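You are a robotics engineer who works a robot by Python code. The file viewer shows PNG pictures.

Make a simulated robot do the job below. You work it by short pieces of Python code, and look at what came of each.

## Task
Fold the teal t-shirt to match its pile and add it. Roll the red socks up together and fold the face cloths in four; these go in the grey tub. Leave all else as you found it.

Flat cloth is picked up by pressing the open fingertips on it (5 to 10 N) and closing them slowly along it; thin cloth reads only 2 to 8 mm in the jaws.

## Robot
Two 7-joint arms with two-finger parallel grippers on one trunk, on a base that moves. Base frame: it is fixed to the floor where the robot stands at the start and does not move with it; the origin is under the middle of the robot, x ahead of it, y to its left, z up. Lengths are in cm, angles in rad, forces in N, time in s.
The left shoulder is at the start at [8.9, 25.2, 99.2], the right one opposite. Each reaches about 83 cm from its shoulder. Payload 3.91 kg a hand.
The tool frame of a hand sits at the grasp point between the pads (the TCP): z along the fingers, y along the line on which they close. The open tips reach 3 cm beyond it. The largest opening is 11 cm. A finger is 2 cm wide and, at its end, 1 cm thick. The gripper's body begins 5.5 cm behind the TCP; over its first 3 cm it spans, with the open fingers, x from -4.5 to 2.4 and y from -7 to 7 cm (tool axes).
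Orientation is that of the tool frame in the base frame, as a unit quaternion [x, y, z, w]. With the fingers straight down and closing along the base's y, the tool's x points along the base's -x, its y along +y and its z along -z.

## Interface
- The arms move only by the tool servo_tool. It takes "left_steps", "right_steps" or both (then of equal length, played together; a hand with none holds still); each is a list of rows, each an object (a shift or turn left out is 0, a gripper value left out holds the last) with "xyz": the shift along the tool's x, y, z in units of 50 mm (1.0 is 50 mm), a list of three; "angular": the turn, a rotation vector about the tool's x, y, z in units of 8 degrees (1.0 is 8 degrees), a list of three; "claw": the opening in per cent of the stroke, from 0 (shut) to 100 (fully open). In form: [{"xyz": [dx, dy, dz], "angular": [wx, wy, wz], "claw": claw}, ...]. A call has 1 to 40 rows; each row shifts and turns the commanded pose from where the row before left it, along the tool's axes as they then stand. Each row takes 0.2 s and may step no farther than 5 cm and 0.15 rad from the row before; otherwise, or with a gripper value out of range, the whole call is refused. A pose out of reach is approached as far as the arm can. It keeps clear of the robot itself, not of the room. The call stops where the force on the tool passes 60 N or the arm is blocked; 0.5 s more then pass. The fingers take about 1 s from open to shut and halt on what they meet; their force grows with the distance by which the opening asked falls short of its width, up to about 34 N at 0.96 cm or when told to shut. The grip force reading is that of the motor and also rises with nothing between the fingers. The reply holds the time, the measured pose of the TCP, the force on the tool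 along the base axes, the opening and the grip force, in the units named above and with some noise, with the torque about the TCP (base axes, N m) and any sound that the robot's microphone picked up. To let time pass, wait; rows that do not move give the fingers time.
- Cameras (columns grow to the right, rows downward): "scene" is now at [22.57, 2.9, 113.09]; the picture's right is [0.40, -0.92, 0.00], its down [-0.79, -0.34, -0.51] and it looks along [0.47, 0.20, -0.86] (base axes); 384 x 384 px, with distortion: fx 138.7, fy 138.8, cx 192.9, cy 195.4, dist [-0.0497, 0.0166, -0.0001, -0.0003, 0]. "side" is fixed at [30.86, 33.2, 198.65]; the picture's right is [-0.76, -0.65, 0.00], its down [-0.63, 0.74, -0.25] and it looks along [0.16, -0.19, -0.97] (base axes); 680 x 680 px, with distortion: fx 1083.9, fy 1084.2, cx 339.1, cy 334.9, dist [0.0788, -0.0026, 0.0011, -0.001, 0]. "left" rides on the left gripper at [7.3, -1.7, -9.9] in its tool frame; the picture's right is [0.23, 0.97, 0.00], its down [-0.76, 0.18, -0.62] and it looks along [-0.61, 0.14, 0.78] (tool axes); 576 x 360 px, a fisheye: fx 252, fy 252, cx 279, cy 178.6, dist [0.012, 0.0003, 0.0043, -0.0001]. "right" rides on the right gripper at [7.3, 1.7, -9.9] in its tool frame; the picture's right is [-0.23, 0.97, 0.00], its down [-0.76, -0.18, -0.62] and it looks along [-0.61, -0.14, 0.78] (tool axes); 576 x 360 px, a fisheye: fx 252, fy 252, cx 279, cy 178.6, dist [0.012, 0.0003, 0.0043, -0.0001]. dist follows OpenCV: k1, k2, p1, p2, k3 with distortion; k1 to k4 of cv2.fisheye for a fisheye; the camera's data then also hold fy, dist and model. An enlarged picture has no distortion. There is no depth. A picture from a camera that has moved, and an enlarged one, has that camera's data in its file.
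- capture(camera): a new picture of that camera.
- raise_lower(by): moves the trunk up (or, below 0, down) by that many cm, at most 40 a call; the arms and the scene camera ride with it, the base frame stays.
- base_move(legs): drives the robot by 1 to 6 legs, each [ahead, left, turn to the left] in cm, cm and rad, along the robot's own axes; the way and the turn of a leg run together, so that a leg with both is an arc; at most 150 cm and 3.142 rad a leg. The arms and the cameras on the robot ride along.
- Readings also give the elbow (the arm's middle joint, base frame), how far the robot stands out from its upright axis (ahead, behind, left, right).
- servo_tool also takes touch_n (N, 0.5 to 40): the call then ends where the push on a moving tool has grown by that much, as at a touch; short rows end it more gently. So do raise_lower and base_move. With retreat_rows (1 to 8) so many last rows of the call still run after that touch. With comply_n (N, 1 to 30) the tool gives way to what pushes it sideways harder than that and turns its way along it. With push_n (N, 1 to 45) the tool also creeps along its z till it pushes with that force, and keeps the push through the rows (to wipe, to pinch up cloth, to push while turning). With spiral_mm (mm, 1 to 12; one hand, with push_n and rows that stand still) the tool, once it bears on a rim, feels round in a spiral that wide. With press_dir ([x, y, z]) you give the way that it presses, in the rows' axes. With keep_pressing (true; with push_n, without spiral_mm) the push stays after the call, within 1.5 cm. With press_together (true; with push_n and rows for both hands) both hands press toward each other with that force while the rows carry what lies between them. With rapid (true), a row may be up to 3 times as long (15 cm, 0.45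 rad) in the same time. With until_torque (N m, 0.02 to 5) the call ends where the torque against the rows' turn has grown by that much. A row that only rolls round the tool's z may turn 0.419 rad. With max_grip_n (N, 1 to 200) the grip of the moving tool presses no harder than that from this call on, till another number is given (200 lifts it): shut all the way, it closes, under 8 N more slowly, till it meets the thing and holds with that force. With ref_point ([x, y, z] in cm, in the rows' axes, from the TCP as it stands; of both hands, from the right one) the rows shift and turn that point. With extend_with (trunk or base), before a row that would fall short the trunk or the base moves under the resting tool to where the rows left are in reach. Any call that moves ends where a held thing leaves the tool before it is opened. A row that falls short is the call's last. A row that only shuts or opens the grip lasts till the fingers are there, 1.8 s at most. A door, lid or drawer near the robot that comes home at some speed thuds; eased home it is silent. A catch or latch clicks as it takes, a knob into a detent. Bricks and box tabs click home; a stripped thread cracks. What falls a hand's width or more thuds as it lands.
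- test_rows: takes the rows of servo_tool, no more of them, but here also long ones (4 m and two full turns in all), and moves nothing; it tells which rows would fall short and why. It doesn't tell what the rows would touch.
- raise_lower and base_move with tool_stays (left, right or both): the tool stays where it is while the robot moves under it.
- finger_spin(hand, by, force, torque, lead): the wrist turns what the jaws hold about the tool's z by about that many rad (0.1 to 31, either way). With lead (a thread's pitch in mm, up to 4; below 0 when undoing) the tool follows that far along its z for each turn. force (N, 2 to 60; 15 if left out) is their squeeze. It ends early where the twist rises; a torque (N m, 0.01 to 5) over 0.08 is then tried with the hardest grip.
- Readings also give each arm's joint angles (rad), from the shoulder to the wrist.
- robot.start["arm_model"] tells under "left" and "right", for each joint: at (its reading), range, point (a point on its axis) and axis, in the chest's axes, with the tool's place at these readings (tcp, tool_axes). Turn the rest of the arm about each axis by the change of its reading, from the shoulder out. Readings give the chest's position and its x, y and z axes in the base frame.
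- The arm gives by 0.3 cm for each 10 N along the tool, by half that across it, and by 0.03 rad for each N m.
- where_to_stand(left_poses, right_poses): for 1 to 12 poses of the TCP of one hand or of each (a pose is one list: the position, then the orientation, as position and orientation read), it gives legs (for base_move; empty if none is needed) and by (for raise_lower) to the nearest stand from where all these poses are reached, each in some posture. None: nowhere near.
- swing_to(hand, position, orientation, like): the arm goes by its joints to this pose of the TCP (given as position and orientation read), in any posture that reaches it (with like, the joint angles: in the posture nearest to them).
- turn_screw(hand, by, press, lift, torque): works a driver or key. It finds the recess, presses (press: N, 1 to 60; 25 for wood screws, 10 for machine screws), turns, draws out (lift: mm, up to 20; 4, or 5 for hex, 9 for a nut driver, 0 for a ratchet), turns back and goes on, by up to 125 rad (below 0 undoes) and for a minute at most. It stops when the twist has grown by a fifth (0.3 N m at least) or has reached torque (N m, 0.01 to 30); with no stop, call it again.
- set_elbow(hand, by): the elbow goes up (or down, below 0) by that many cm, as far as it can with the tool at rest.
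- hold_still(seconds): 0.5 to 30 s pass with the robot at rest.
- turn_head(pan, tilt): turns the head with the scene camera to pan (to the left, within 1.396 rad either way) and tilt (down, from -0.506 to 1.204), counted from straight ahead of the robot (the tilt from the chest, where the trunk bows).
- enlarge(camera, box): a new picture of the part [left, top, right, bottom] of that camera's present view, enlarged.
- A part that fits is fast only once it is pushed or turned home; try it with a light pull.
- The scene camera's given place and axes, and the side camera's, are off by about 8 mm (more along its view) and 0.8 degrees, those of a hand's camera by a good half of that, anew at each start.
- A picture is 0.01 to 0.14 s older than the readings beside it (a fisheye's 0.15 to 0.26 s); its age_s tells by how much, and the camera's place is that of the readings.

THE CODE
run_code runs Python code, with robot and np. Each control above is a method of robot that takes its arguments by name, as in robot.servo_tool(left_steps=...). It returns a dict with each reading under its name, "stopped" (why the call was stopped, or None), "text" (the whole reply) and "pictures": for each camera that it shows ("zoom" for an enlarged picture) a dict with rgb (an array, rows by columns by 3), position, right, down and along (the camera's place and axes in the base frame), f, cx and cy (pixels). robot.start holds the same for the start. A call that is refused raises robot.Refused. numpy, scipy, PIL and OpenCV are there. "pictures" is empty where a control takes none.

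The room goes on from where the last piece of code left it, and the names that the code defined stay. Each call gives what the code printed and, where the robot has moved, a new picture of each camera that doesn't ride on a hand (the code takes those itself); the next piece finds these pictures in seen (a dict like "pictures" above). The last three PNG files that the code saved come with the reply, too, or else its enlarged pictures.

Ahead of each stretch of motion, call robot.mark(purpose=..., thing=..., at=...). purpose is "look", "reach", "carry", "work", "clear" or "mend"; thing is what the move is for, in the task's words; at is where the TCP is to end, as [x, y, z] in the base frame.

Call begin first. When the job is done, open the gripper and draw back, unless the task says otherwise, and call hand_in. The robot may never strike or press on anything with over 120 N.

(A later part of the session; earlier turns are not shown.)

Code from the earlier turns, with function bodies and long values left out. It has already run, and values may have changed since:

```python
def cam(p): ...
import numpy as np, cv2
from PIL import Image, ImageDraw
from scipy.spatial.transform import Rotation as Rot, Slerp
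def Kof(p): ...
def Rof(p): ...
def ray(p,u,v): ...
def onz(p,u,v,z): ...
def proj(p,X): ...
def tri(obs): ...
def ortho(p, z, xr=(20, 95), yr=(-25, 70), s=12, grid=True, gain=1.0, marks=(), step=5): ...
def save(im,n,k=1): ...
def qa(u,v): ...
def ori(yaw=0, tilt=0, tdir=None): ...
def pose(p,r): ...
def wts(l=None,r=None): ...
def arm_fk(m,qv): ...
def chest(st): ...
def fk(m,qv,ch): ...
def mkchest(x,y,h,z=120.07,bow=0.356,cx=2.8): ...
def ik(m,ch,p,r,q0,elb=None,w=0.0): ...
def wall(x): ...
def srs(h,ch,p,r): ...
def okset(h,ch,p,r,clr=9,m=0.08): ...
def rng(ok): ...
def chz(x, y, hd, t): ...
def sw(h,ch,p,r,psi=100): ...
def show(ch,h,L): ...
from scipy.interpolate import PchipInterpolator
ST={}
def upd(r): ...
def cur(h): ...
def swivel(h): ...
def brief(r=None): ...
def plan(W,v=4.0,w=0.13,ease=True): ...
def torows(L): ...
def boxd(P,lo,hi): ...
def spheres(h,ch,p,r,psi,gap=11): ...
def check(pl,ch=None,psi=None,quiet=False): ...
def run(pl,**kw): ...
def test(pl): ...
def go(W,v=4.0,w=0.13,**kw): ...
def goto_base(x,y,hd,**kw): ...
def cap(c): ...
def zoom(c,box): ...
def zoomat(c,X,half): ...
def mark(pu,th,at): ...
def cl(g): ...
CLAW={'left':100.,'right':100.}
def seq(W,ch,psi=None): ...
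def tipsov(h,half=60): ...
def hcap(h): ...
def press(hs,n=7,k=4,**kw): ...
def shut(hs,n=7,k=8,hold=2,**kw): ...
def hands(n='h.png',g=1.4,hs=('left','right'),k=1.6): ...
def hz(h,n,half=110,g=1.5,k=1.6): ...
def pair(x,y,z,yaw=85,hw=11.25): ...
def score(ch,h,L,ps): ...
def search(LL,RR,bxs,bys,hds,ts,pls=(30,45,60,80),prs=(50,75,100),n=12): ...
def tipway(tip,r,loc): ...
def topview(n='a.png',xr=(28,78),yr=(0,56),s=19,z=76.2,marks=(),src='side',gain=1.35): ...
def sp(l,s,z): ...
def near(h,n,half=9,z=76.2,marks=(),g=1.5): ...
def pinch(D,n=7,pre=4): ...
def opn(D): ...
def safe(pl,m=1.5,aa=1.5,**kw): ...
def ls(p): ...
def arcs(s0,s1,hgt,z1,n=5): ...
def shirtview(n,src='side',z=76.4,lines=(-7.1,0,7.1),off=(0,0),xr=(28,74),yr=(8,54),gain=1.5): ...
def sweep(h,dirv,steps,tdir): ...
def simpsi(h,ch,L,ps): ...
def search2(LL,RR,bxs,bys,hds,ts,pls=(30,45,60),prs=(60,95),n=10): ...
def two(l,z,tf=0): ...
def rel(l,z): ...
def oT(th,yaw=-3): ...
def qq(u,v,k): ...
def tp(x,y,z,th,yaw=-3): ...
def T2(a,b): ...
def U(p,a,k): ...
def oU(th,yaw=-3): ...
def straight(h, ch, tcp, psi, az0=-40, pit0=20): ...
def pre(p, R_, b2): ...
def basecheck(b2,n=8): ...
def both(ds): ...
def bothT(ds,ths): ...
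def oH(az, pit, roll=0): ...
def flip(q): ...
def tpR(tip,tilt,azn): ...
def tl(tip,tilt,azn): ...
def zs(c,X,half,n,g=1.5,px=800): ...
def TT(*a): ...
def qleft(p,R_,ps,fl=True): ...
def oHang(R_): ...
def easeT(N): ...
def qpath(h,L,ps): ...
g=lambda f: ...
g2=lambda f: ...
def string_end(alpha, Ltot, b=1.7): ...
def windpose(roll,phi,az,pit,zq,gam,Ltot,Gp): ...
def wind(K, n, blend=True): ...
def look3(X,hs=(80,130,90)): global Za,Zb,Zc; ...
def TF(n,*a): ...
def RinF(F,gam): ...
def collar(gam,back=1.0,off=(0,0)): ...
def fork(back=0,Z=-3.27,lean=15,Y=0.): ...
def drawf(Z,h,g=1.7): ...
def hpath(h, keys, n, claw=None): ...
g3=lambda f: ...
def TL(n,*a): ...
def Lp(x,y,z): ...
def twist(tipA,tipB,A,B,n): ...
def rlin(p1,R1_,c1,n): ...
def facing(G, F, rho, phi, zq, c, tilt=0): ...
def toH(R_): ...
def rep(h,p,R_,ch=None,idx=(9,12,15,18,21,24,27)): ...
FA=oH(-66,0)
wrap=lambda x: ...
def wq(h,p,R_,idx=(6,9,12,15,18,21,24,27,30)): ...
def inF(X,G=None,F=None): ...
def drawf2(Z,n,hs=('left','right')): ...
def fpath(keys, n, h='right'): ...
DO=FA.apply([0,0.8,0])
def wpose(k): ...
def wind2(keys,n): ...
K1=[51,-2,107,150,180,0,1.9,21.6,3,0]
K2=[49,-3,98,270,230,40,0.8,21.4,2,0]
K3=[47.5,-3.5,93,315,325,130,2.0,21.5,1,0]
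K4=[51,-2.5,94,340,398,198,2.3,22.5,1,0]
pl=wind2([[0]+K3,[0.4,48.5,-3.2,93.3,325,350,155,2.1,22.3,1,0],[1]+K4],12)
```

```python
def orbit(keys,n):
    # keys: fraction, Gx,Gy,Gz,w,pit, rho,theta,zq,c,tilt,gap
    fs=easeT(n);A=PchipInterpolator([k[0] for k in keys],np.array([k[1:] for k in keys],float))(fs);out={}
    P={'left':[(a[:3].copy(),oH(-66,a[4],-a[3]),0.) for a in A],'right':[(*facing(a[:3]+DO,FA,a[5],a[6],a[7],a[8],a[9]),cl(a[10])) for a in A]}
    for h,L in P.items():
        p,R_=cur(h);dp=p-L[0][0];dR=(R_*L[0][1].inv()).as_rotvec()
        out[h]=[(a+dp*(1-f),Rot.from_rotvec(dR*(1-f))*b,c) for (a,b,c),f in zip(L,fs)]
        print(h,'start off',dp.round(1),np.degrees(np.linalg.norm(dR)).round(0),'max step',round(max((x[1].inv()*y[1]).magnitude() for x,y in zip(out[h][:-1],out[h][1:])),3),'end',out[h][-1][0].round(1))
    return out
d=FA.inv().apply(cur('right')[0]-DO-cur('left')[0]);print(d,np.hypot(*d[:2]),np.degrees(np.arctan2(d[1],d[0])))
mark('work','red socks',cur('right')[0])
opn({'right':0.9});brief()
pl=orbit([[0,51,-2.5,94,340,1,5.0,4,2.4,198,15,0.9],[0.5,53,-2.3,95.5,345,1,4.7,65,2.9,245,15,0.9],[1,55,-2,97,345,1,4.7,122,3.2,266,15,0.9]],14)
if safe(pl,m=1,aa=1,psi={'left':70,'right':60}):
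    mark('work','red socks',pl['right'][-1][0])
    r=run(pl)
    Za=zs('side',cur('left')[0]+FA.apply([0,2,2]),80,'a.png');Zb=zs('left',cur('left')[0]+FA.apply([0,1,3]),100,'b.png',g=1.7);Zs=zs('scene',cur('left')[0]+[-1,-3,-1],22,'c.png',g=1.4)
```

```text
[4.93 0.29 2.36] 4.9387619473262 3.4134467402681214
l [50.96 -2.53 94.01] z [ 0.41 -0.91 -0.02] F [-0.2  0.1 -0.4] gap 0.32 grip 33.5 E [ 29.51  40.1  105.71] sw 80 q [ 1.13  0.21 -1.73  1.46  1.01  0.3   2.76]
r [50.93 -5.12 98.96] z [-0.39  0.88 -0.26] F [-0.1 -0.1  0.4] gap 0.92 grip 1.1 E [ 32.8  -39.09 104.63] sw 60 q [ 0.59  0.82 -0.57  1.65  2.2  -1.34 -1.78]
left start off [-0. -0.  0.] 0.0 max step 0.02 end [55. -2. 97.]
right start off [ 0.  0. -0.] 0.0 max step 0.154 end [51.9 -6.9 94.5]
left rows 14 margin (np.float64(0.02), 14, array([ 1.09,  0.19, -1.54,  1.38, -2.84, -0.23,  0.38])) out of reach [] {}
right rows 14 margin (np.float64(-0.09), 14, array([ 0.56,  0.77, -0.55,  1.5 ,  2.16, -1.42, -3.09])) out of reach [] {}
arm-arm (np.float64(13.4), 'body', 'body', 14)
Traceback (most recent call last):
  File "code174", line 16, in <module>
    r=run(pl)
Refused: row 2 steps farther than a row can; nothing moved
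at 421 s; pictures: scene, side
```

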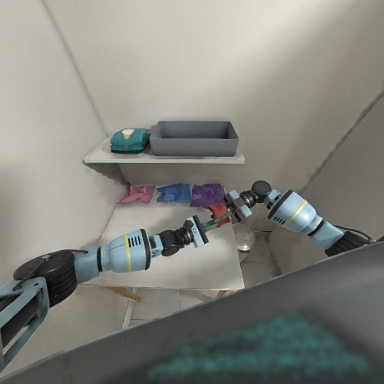

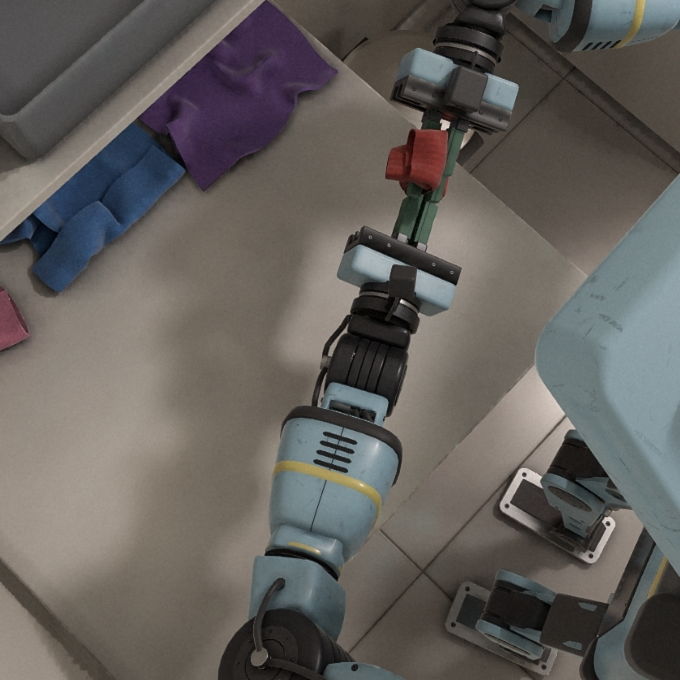

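```python
pl=orbit([[0,51,-2.5,94,340,1,5.0,4,2.4,198,15,0.9],[0.5,53,-2.3,95.5,344,1,4.7,65,2.9,238,15,0.9],[1,55,-2,97,345,1,4.8,122,3.2,256,15,0.9]],16)
if safe(pl,m=1,aa=1,psi={'left':70,'right':60}):
    mark('work','red socks',pl['right'][-1][0])
    r=run(pl)
    Za=zs('side',cur('left')[0]+FA.apply([0,2,2]),80,'a.png');Zb=zs('left',cur('left')[0]+FA.apply([0,1,3]),100,'b.png',g=1.7);Zs=zs('scene',cur('left')[0]+[-1,-3,-1],22,'c.png',g=1.4)
```

```text
left start off [-0. -0.  0.] 0.0 max step 0.012 end [55. -2. 97.]
right start off [ 0.  0. -0.] 0.0 max step 0.114 end [51.9 -6.9 94.5]
left rows 16 margin (np.float64(0.02), 16, array([ 1.09,  0.19, -1.54,  1.38, -2.84, -0.23,  0.38])) out of reach [] {}
right rows 16 margin (np.float64(0.09), 16, array([ 0.56,  0.77, -0.54,  1.5 ,  2.16, -1.42, -2.91])) out of reach [] {}
arm-arm (np.float64(13.4), 'body', 'body', 16)
l [55.09 -1.91 96.79] z [ 0.41 -0.91 -0.03] F [ 0.9  1.3 -9.3] gap 0.3 grip 34.2 E [ 32.9   39.21 110.7 ] sw 90 q [ 1.31  0.16 -1.87  1.37  1.13  0.39  2.94]
r [51.85 -6.97 94.78] z [-0.39  0.88 -0.26] F [-1.2 -1.1  9.5] gap 1.03 grip 4.0 E [ 31.31 -36.7  101.38] sw 55 q [ 0.5   0.7  -0.41  1.51  2.07 -1.49 -2.88]
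  > left joints allow a turn about the tool's z of: [6.283, -0.175]
  > right joints allow a turn about the tool's z of: [6.283, -0.175]
  > stops so far: 2
at 427 s; pictures: scene, side, a.png, b.png, c.png
```

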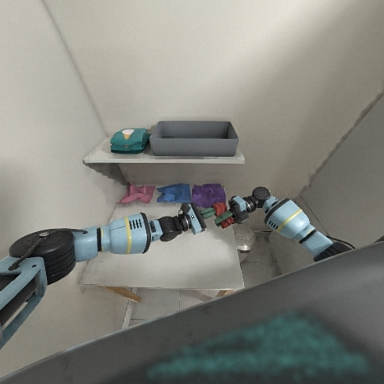

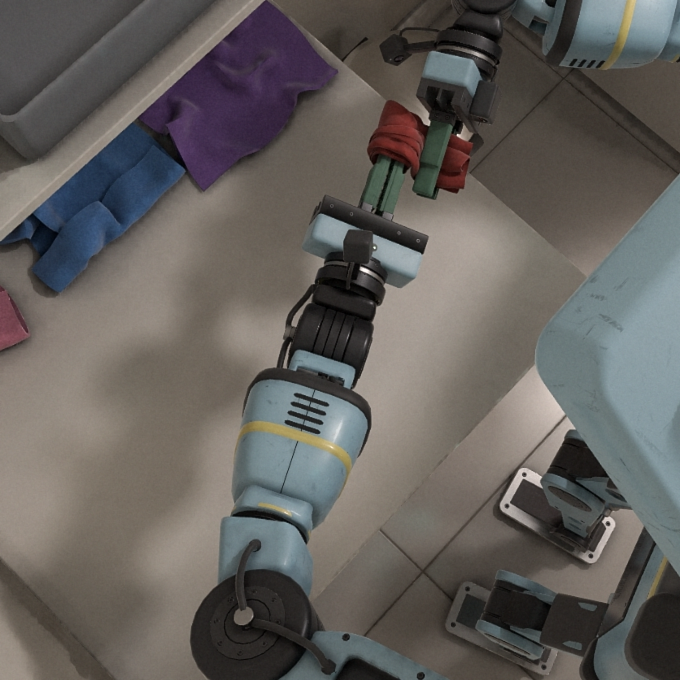

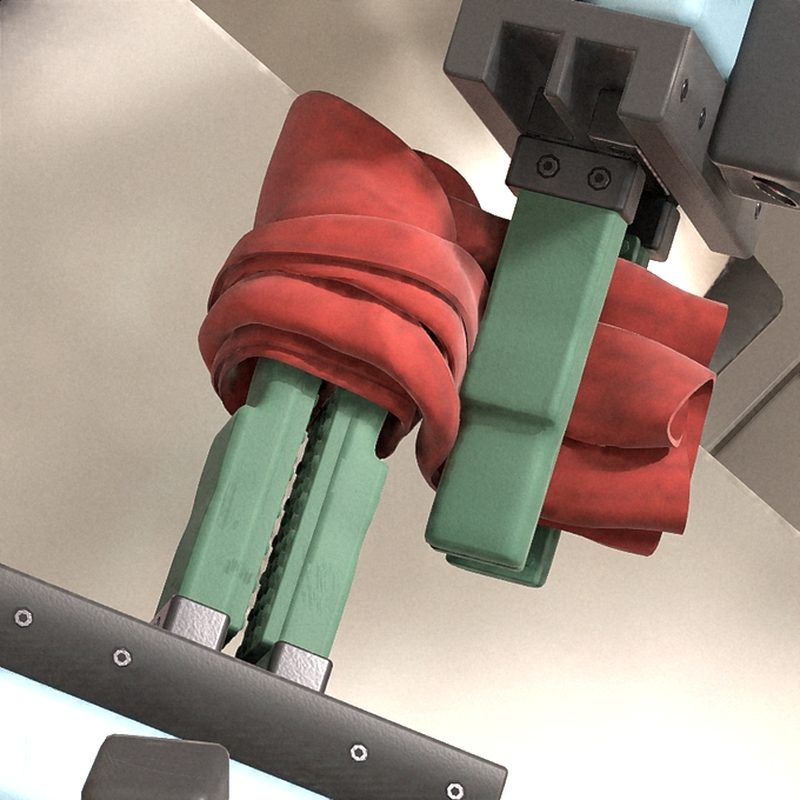

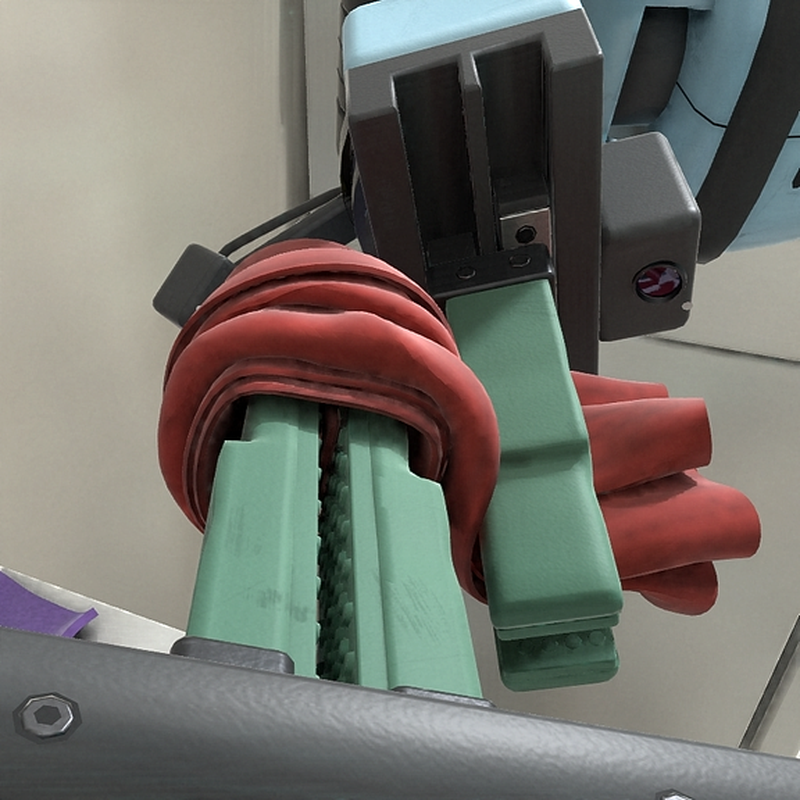

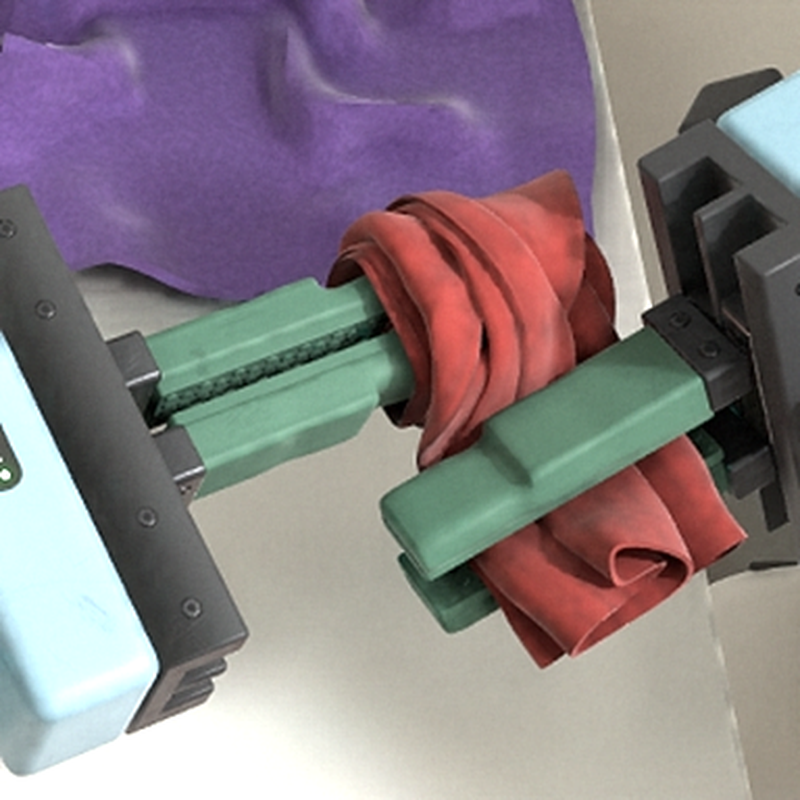

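```python
Gc=np.array([55,-2,97.]);GB=np.array([58,1,95.]);FB=oH(-50,0);DOB=FB.apply([0,0.8,0]);gam=68
def perp(st,gam,zq=4.8,off=0):
    g_=np.radians(gam)
    return GB+DOB+FB.apply([st*np.cos(g_)-off*np.sin(g_),st*np.sin(g_)+off*np.cos(g_),zq]),RinF(FB,gam)
Rf=cur('right')[1];pp,Rp=perp(11.5,gam)
Rm=Slerp([0,1],Rot.concatenate([Rf,Rp]))(0.45)
Gm=(Gc+GB)/2;Fm=oH(-58,0)
W={'left':[(Gc,oH(-66,1,-345),0),(Gc,oH(-66,1,-345),0),(Gm,oH(-58,1,-345),0),(GB,oH(-50,1,-345),0)],
   'right':[(Gc+DO+FA.apply([-3.6,4.1,3.2]),Rf,cl(1.5)),(Gc+DO+FA.apply([-8.8,3.8,3.3]),Rf,cl(1.7)),(Gm+DO+Fm.apply([-5.5,12,6.5]),Rm,cl(5)),(pp,Rp,cl(9))]}
pl=plan(W,v=[0.5,1.5,3,3],w=0.12)
if safe(pl,m=1,aa=1,psi={'left':85,'right':60}):
    mark('reach','red socks',pp)
    r=run(pl)
    Za=zs('side',cur('left')[0]+FB.apply([0,3,3]),90,'a.png');Zb=zs('left',cur('left')[0]+FB.apply([-1,1,3]),100,'b.png',g=1.7);Zc=zs('right',cur('left')[0]+FB.apply([-1,1,4]),110,'c.png',g=1.5)
```

```text
left rows 18 margin (np.float64(0.58), 0, array([ 1.25,  0.18, -1.77,  1.37, -2.18, -0.33, -0.11])) out of reach [] {}
right rows 18 margin (np.float64(-0.09), 7, array([ 0.55,  0.69, -0.59,  1.31,  2.12, -1.44, -3.09])) out of reach [] {}
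arm-arm (np.float64(12.8), 'body', 'body', 6)
l [57.9   0.86 95.06] z [ 0.64 -0.77 -0.  ] F [ 0.   0.3 -0.7] gap 0.32 grip 33.5 E [ 26.79  38.78 102.19] sw 60 q [ 0.96  0.2  -1.43  1.38  1.33  0.18  2.39]
r [52.36 -9.96 99.08] z [ 0.71  0.59 -0.39] F [-0.3  0.   1. ] gap 8.99 grip 0.1 E [ 13.29 -34.4   95.5 ] sw 35 q [-0.12  0.44  0.06  2.37  0.69 -0.87 -1.77]
  > left joints allow a turn about the tool's z of: [6.283, -0.698]
  > right joints allow a turn about the tool's z of: [1.396, -2.967]
  > stops so far: 2
at 436 s; pictures: scene, side, a.png, b.png, c.png
```

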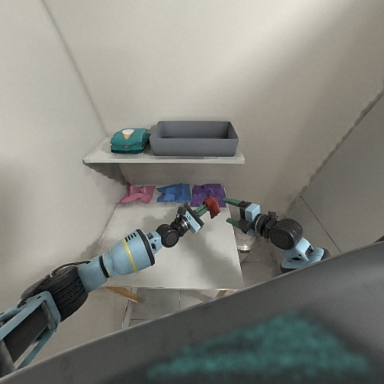

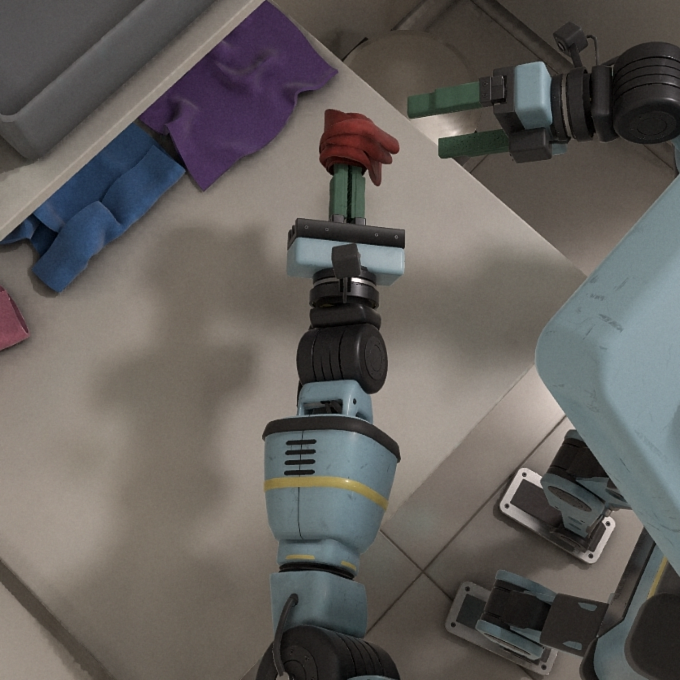

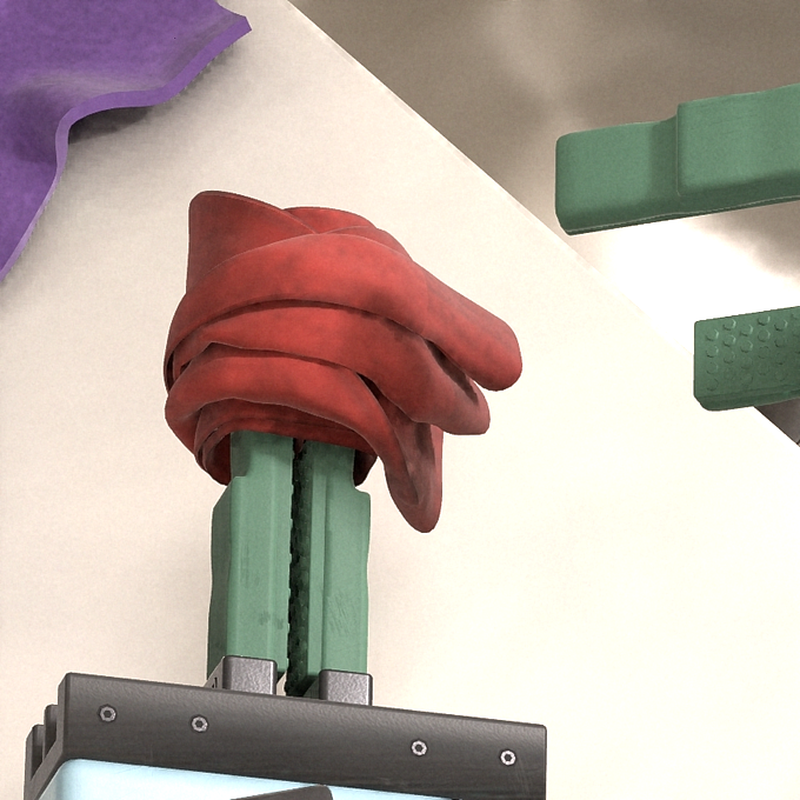

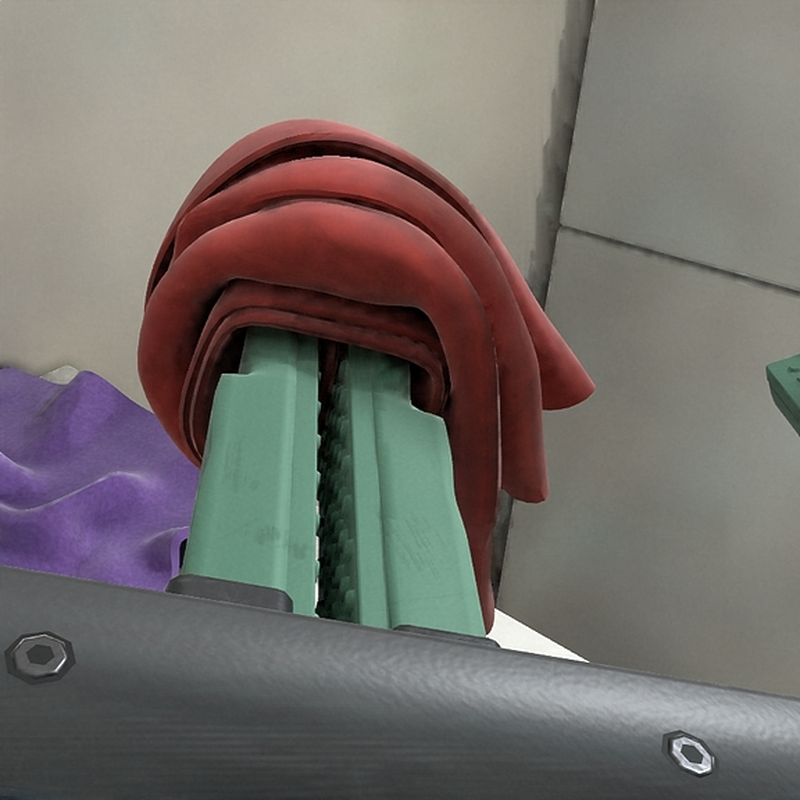

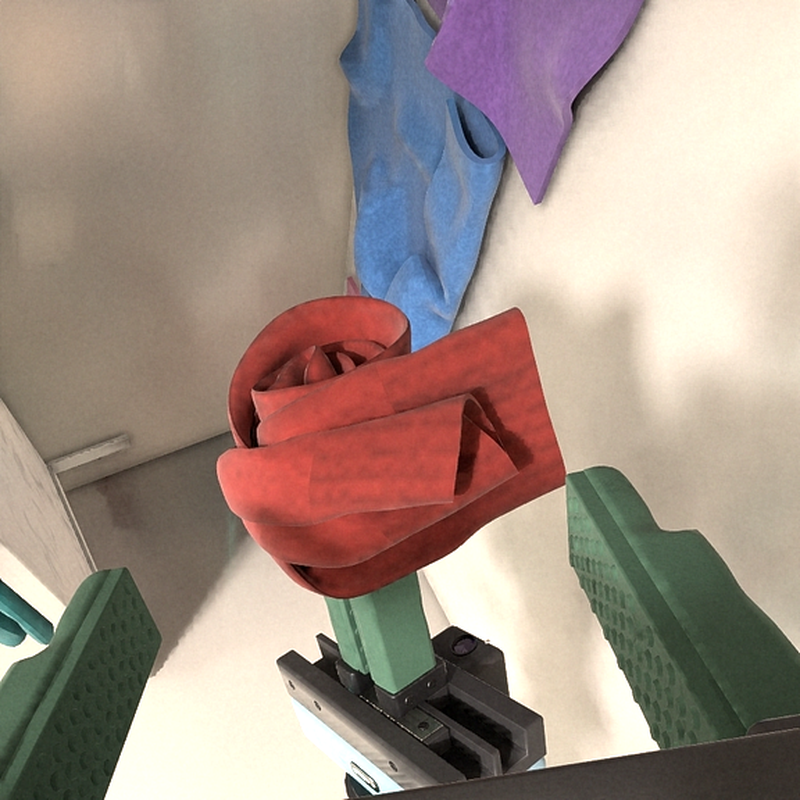

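```python
def drawfull(Z,n,hs=('left','right')):
    im=np.array(Image.open(n).convert('RGB'))
    for h in hs:
        p,R_=cur(h);gp=ST[h+'_finger_gap']/2+0.1
        for sg in(-1,1):
            for zz,t in ((3,1),(0.4,1.45),(-5.5,1.75)):
                P=np.array([p+R_.apply([x,sg*y,zz]) for x,y in((-1,gp),(1,gp),(1,gp+t),(-1,gp+t))])
                cv2.polylines(im,[(proj(Z,P)*Z['k']).astype(np.int32)],True,(255,0,255),1)
    save(im,n)
Za=zs('side',cur('left')[0]+FB.apply([0,6,2]),105,'a.png');drawfull(Za,'a.png')
Zc=zs('right',cur('left')[0]+FB.apply([-1,1,2]),70,'c.png',g=1.5);drawfull(Zc,'c.png',('left',))
Zb=zs('left',cur('left')[0]+FB.apply([0,6,3]),130,'b.png',g=1.7);drawfull(Zb,'b.png')
```

```text
at 436 s; pictures: a.png, c.png, b.png
```

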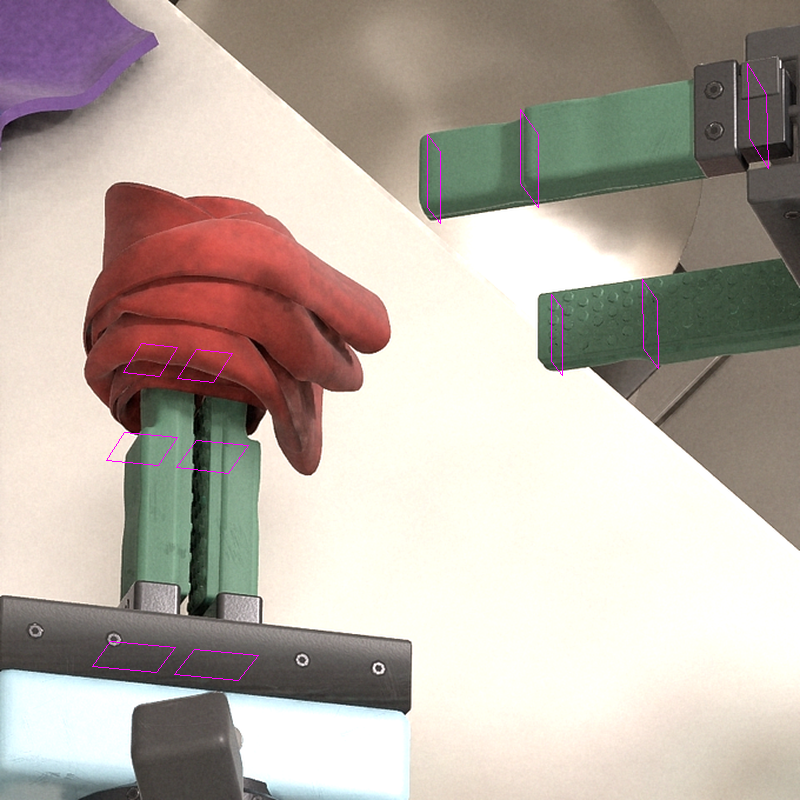

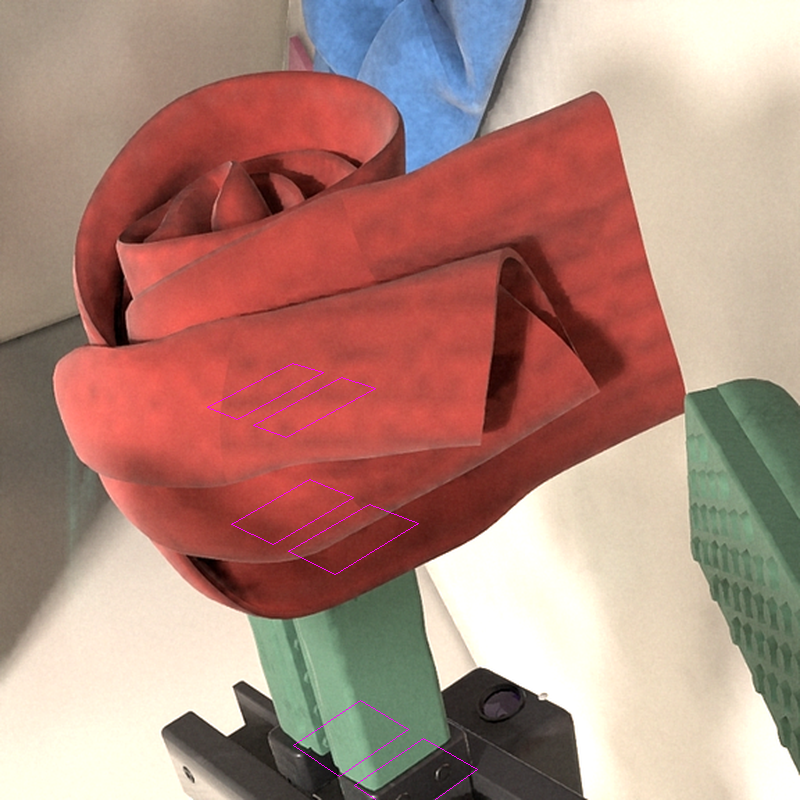

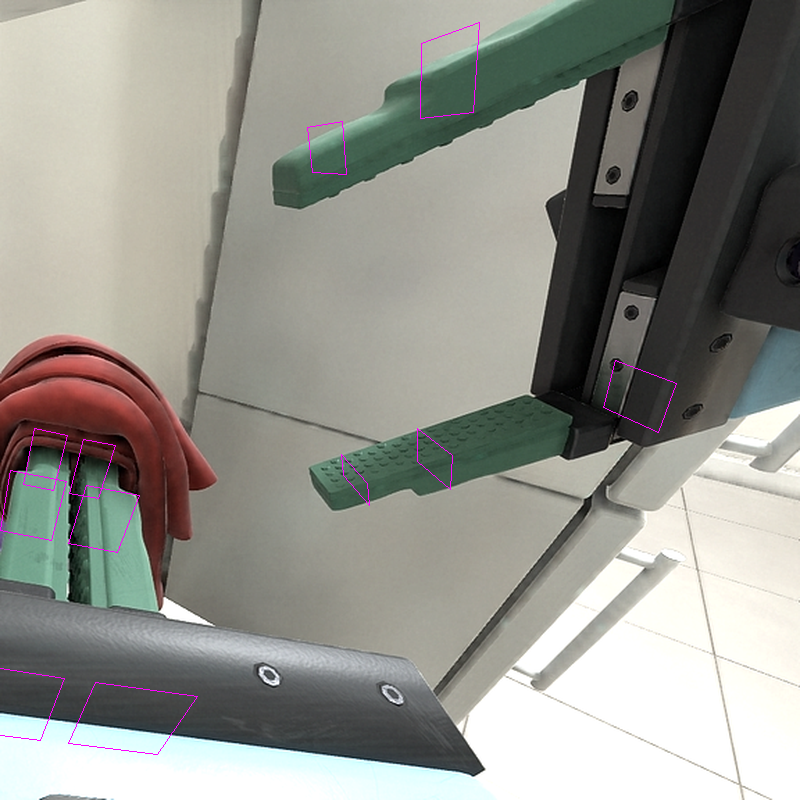

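```python
GB=cur('left')[0].copy()
def ppath(keys,n):
    # fraction, standoff, gamma, zq, off, gap
    fs=easeT(n);A=PchipInterpolator([k[0] for k in keys],np.array([k[1:] for k in keys],float))(fs)
    L=[(*perp(a[0],a[1],a[2],a[3]),cl(a[4])) for a in A];p,R_=cur('right');dp=p-L[0][0];dR=(R_*L[0][1].inv()).as_rotvec()
    L=[(a+dp*(1-f),Rot.from_rotvec(dR*(1-f))*b,c) for (a,b,c),f in zip(L,fs)];L[0]=(L[0][0],L[0][1],CLAW['right'])
    print('start off',dp.round(1),np.degrees(np.linalg.norm(dR)).round(0),'max step',round(max((x[1].inv()*y[1]).magnitude() for x,y in zip(L[:-1],L[1:])),3));return {'right':L}
pl=ppath([(0,11.5,68,4.8,0,9),(0.3,7,35,4.6,0.3,10),(0.5,0.5,27,4.55,0.3,9.6),(0.72,-0.3,48,4.55,0.2,7),(1,-0.5,76,4.55,0,5.4)],26)
if safe(pl,m=1,aa=1,psi={'left':60,'right':50}):
    mark('reach','red socks',pl['right'][-1][0])
    r=run(pl)
    Za=zs('side',cur('left')[0]+FB.apply([0,1,3]),70,'a.png');Zb=zs('left',cur('left')[0]+FB.apply([-1,0,3]),90,'b.png',g=1.7);Zc=zs('right',cur('left')[0]+FB.apply([-1,0,5]),110,'c.png',g=1.5)
```

```text
start off [ 0.2  0.2 -0.3] 1.0 max step 0.099
right rows 26 margin (np.float64(0.12), 2, array([ 0.05,  0.76, -0.15,  2.39,  0.58, -0.97, -1.33])) out of reach [] {}
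arm-arm (np.float64(6.5), 'body', 'body', 25)
l [57.89  0.91 95.07] z [ 0.64 -0.77 -0.01] F [-1.9 -1.1 -2.4] gap 0.32 grip 34.0 E [ 26.89  38.9  102.2 ] sw 60 q [ 0.96  0.2  -1.43  1.38  1.33  0.18  2.4 ]
r [60.54 -2.74 94.97] z [ 0.74  0.63 -0.24] F [1.8 1.3 2.6] gap 5.45 grip 1.2 E [ 20.68 -30.91  94.31] sw 30 q [ 0.14  0.41 -0.24  1.97  0.6  -0.51 -1.77]
  > right joints allow a turn about the tool's z of: [1.396, -3.84]
  > stops so far: 2
at 443 s; pictures: scene, side, a.png, b.png, c.png
```

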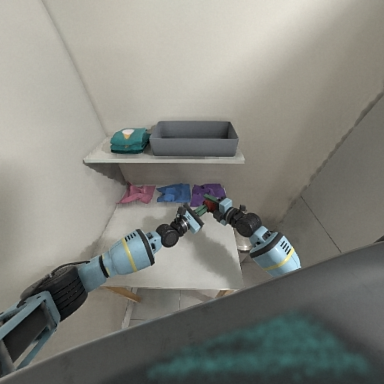

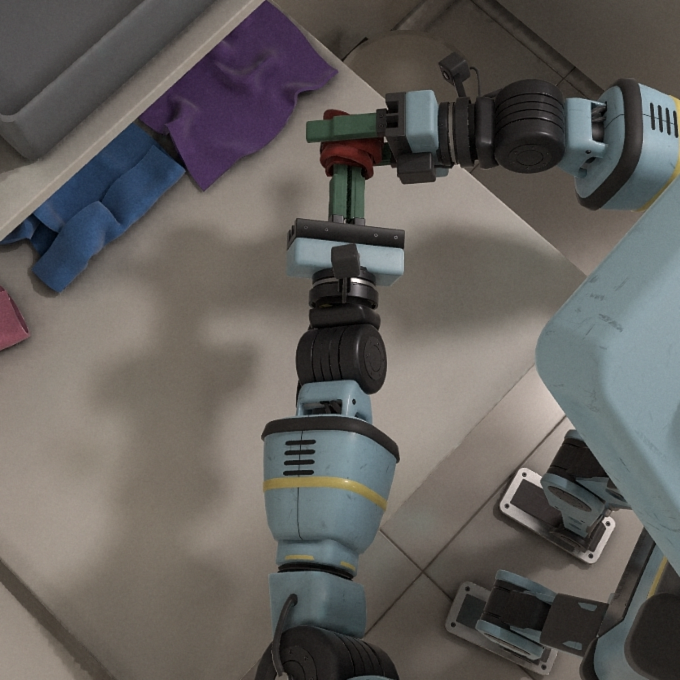

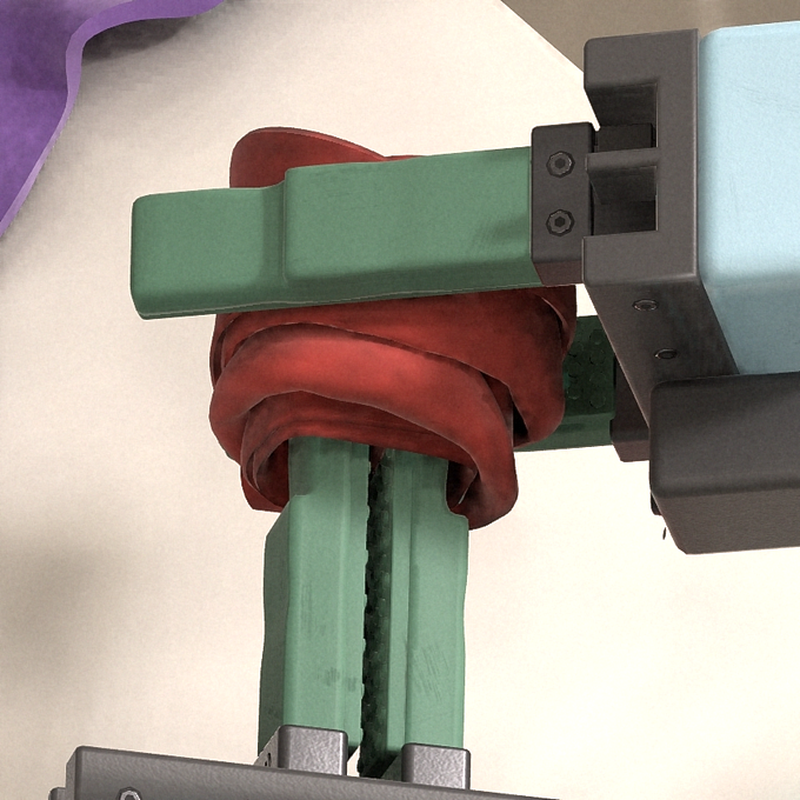

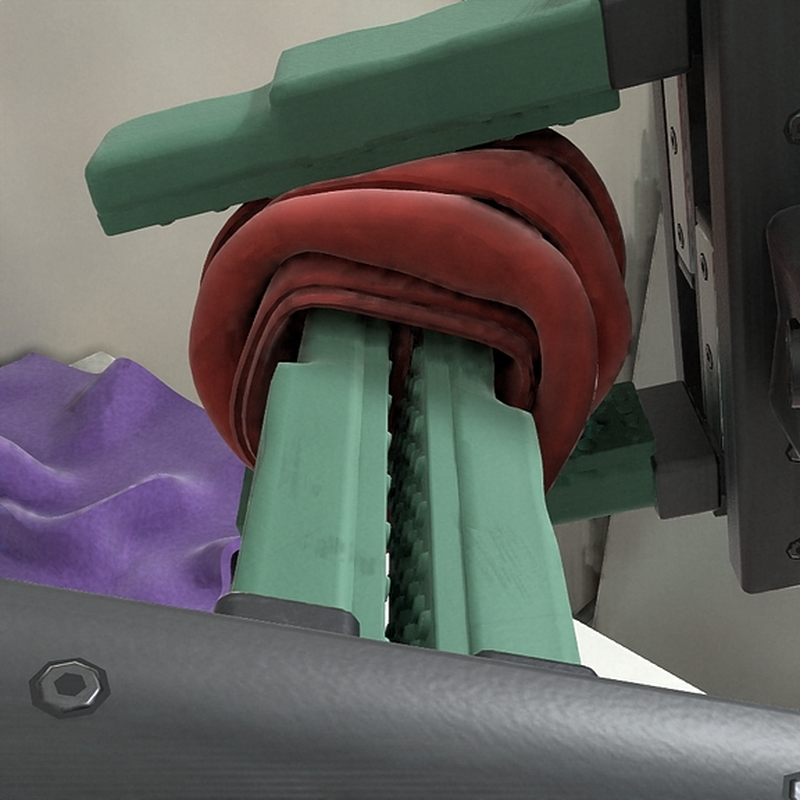

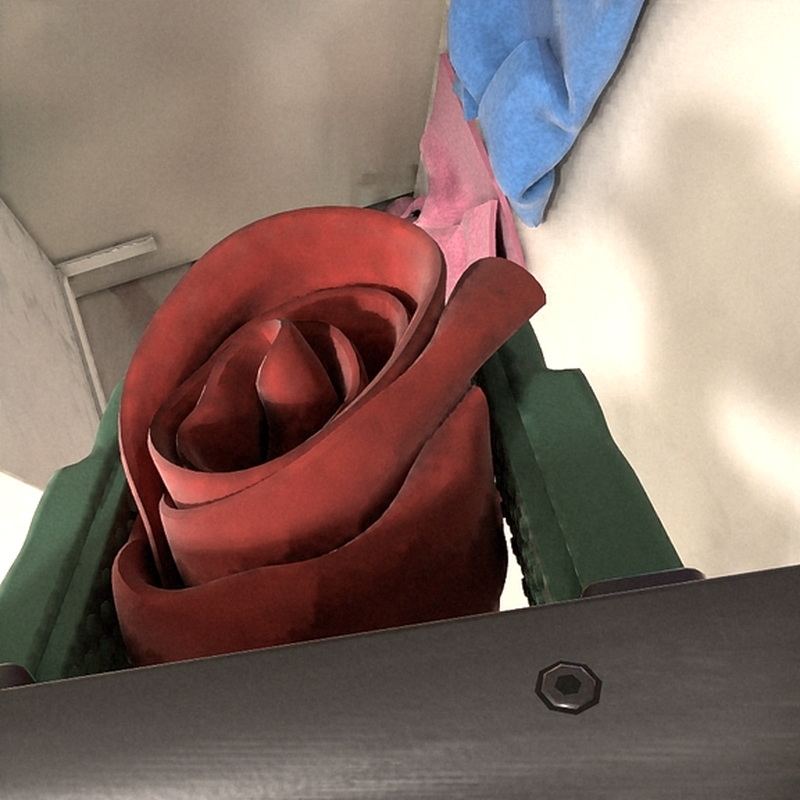

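```python
mark('work','red socks',cur('right')[0])
r=upd(robot.servo_tool(right_steps=[{'claw':float(cl(g))} for g in (4.6,3.8,3.0,2.2,1.4,0)]+[{},{}],max_grip_n=16));CLAW['right']=0.;brief(r)
Za=zs('side',cur('left')[0]+FB.apply([0,1,3]),70,'a.png');Zb=zs('left',cur('left')[0]+FB.apply([-1,0,3]),90,'b.png',g=1.7);Zc=zs('right',cur('left')[0]+FB.apply([-1,0,5]),110,'c.png',g=1.5)
```

```text
l [57.88  0.95 94.95] z [ 0.64 -0.77 -0.01] F [-2.8 -0.7 -4.8] gap 0.3 grip 33.3 E [ 26.79  38.9  102.19] sw 60 q [ 0.96  0.2  -1.43  1.38  1.33  0.18  2.4 ]
r [60.65 -2.69 95.17] z [ 0.74  0.63 -0.23] F [2.7 1.  5.4] gap 3.86 grip 14.2 E [ 20.9  -31.    94.39] sw 30 q [ 0.15  0.41 -0.24  1.97  0.61 -0.5  -1.77]
  > right joints allow a turn about the tool's z of: [1.396, -3.84]
  > stops so far: 2
at 446 s; pictures: scene, side, a.png, b.png, c.png
```

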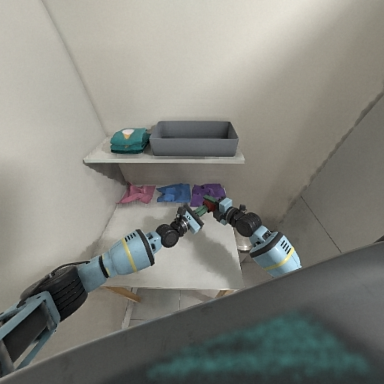

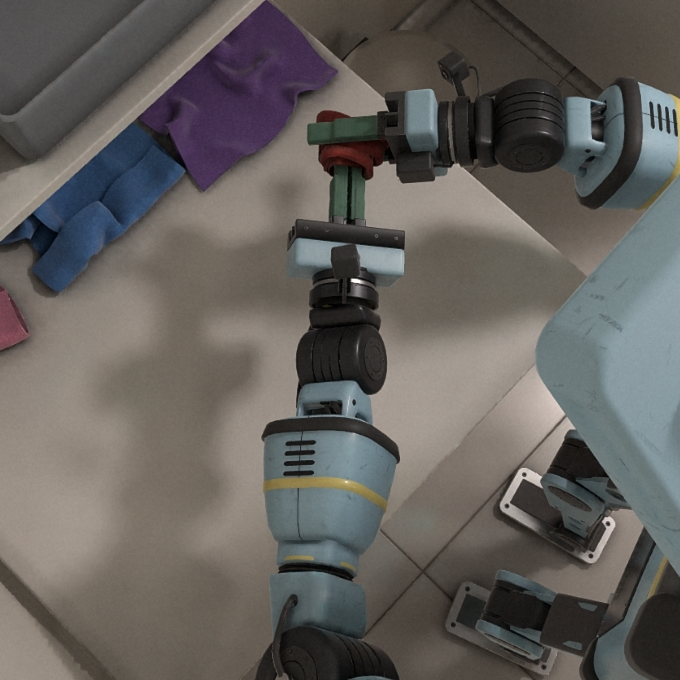

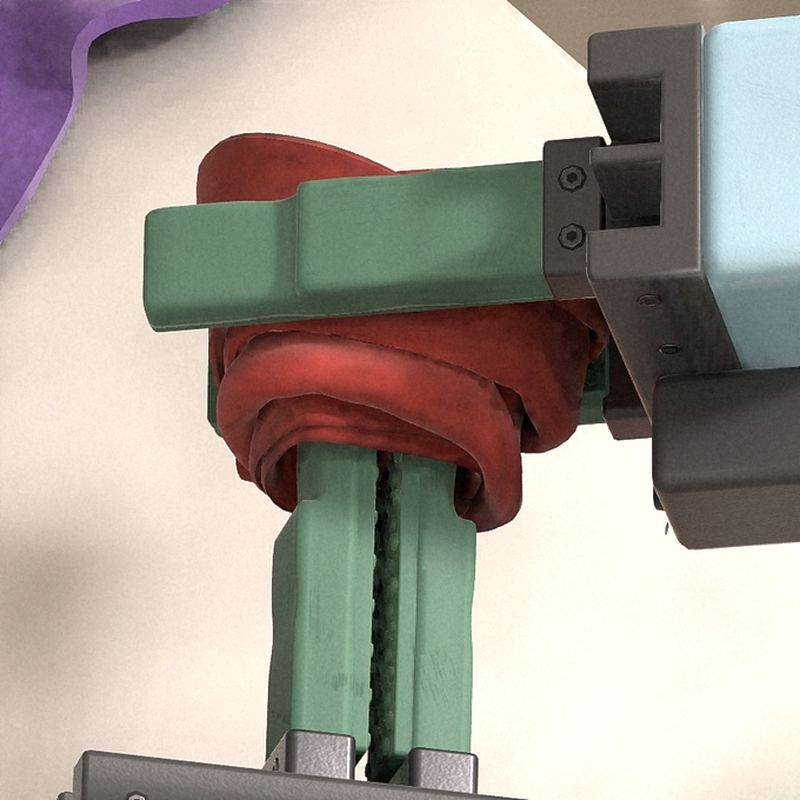

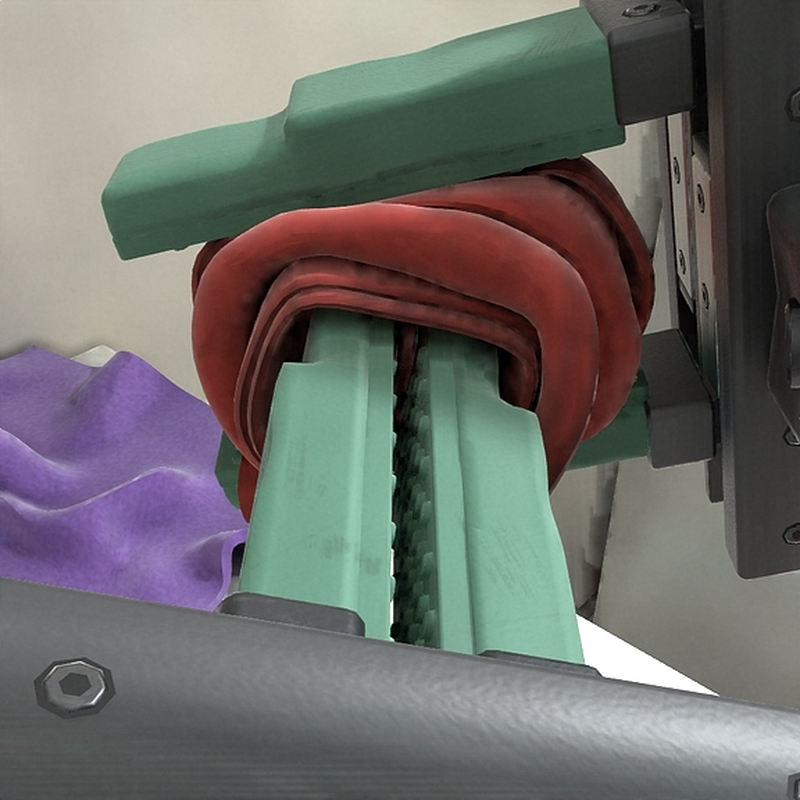

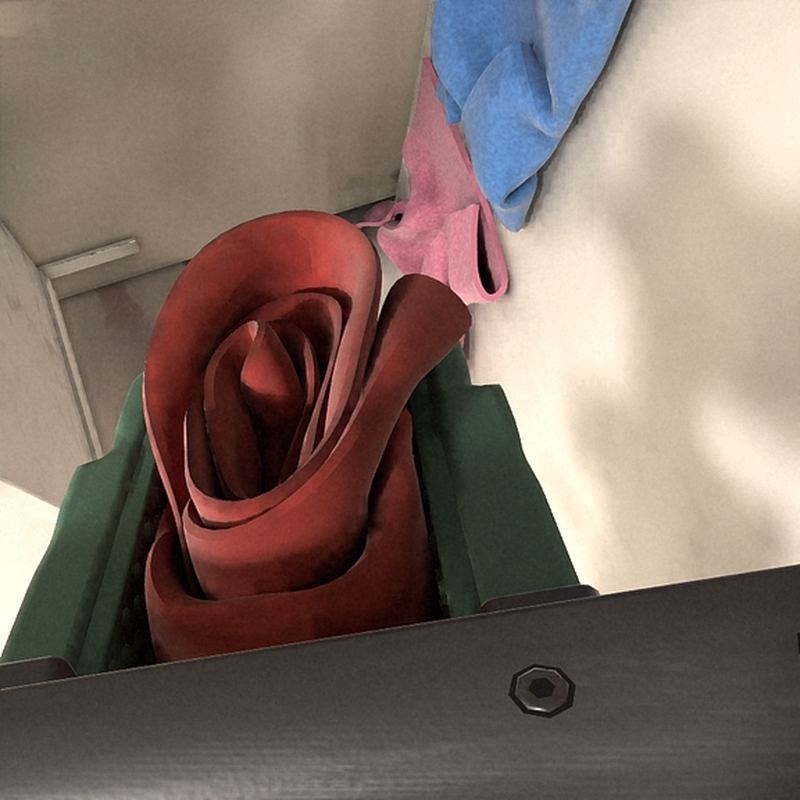

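```python
pL,RL=cur('left');mark('clear','red socks',pL-FB.apply([0,0,1.1]))
r=upd(robot.servo_tool(left_steps=[{'claw':float(cl(0.8))},{'xyz':[0,0,-0.04]},{'xyz':[0,0,-0.06]},{'xyz':[0,0,-0.06]},{'xyz':[0,0,-0.06]},{},{}]));CLAW['left']=cl(0.8);brief(r)
Za=zs('side',cur('left')[0]+FB.apply([0,1,4]),70,'a.png');Zb=zs('left',cur('left')[0]+FB.apply([-1,0,4]),90,'b.png',g=1.7);Zc=zs('right',GB+FB.apply([-1,0,5]),110,'c.png',g=1.5)
```

```text
l [57.26  1.73 95.14] z [ 0.64 -0.77 -0.01] F [ 0.3 -0.1 -3.6] gap 0.65 grip 0.0 E [ 25.72  39.59 101.4 ] sw 60 q [ 0.92  0.23 -1.38  1.43  1.35  0.13  2.33]
r [60.53 -2.7  95.  ] z [ 0.74  0.63 -0.23] F [-0.3  0.3  3.9] gap 2.13 grip 13.4 E [ 20.78 -31.11  94.31] sw 30 q [ 0.15  0.41 -0.24  1.97  0.6  -0.5  -1.76]
  > left joints allow a turn about the tool's z of: [6.283, -0.698]
  > stops so far: 2
at 450 s; pictures: scene, side, a.png, b.png, c.png
```

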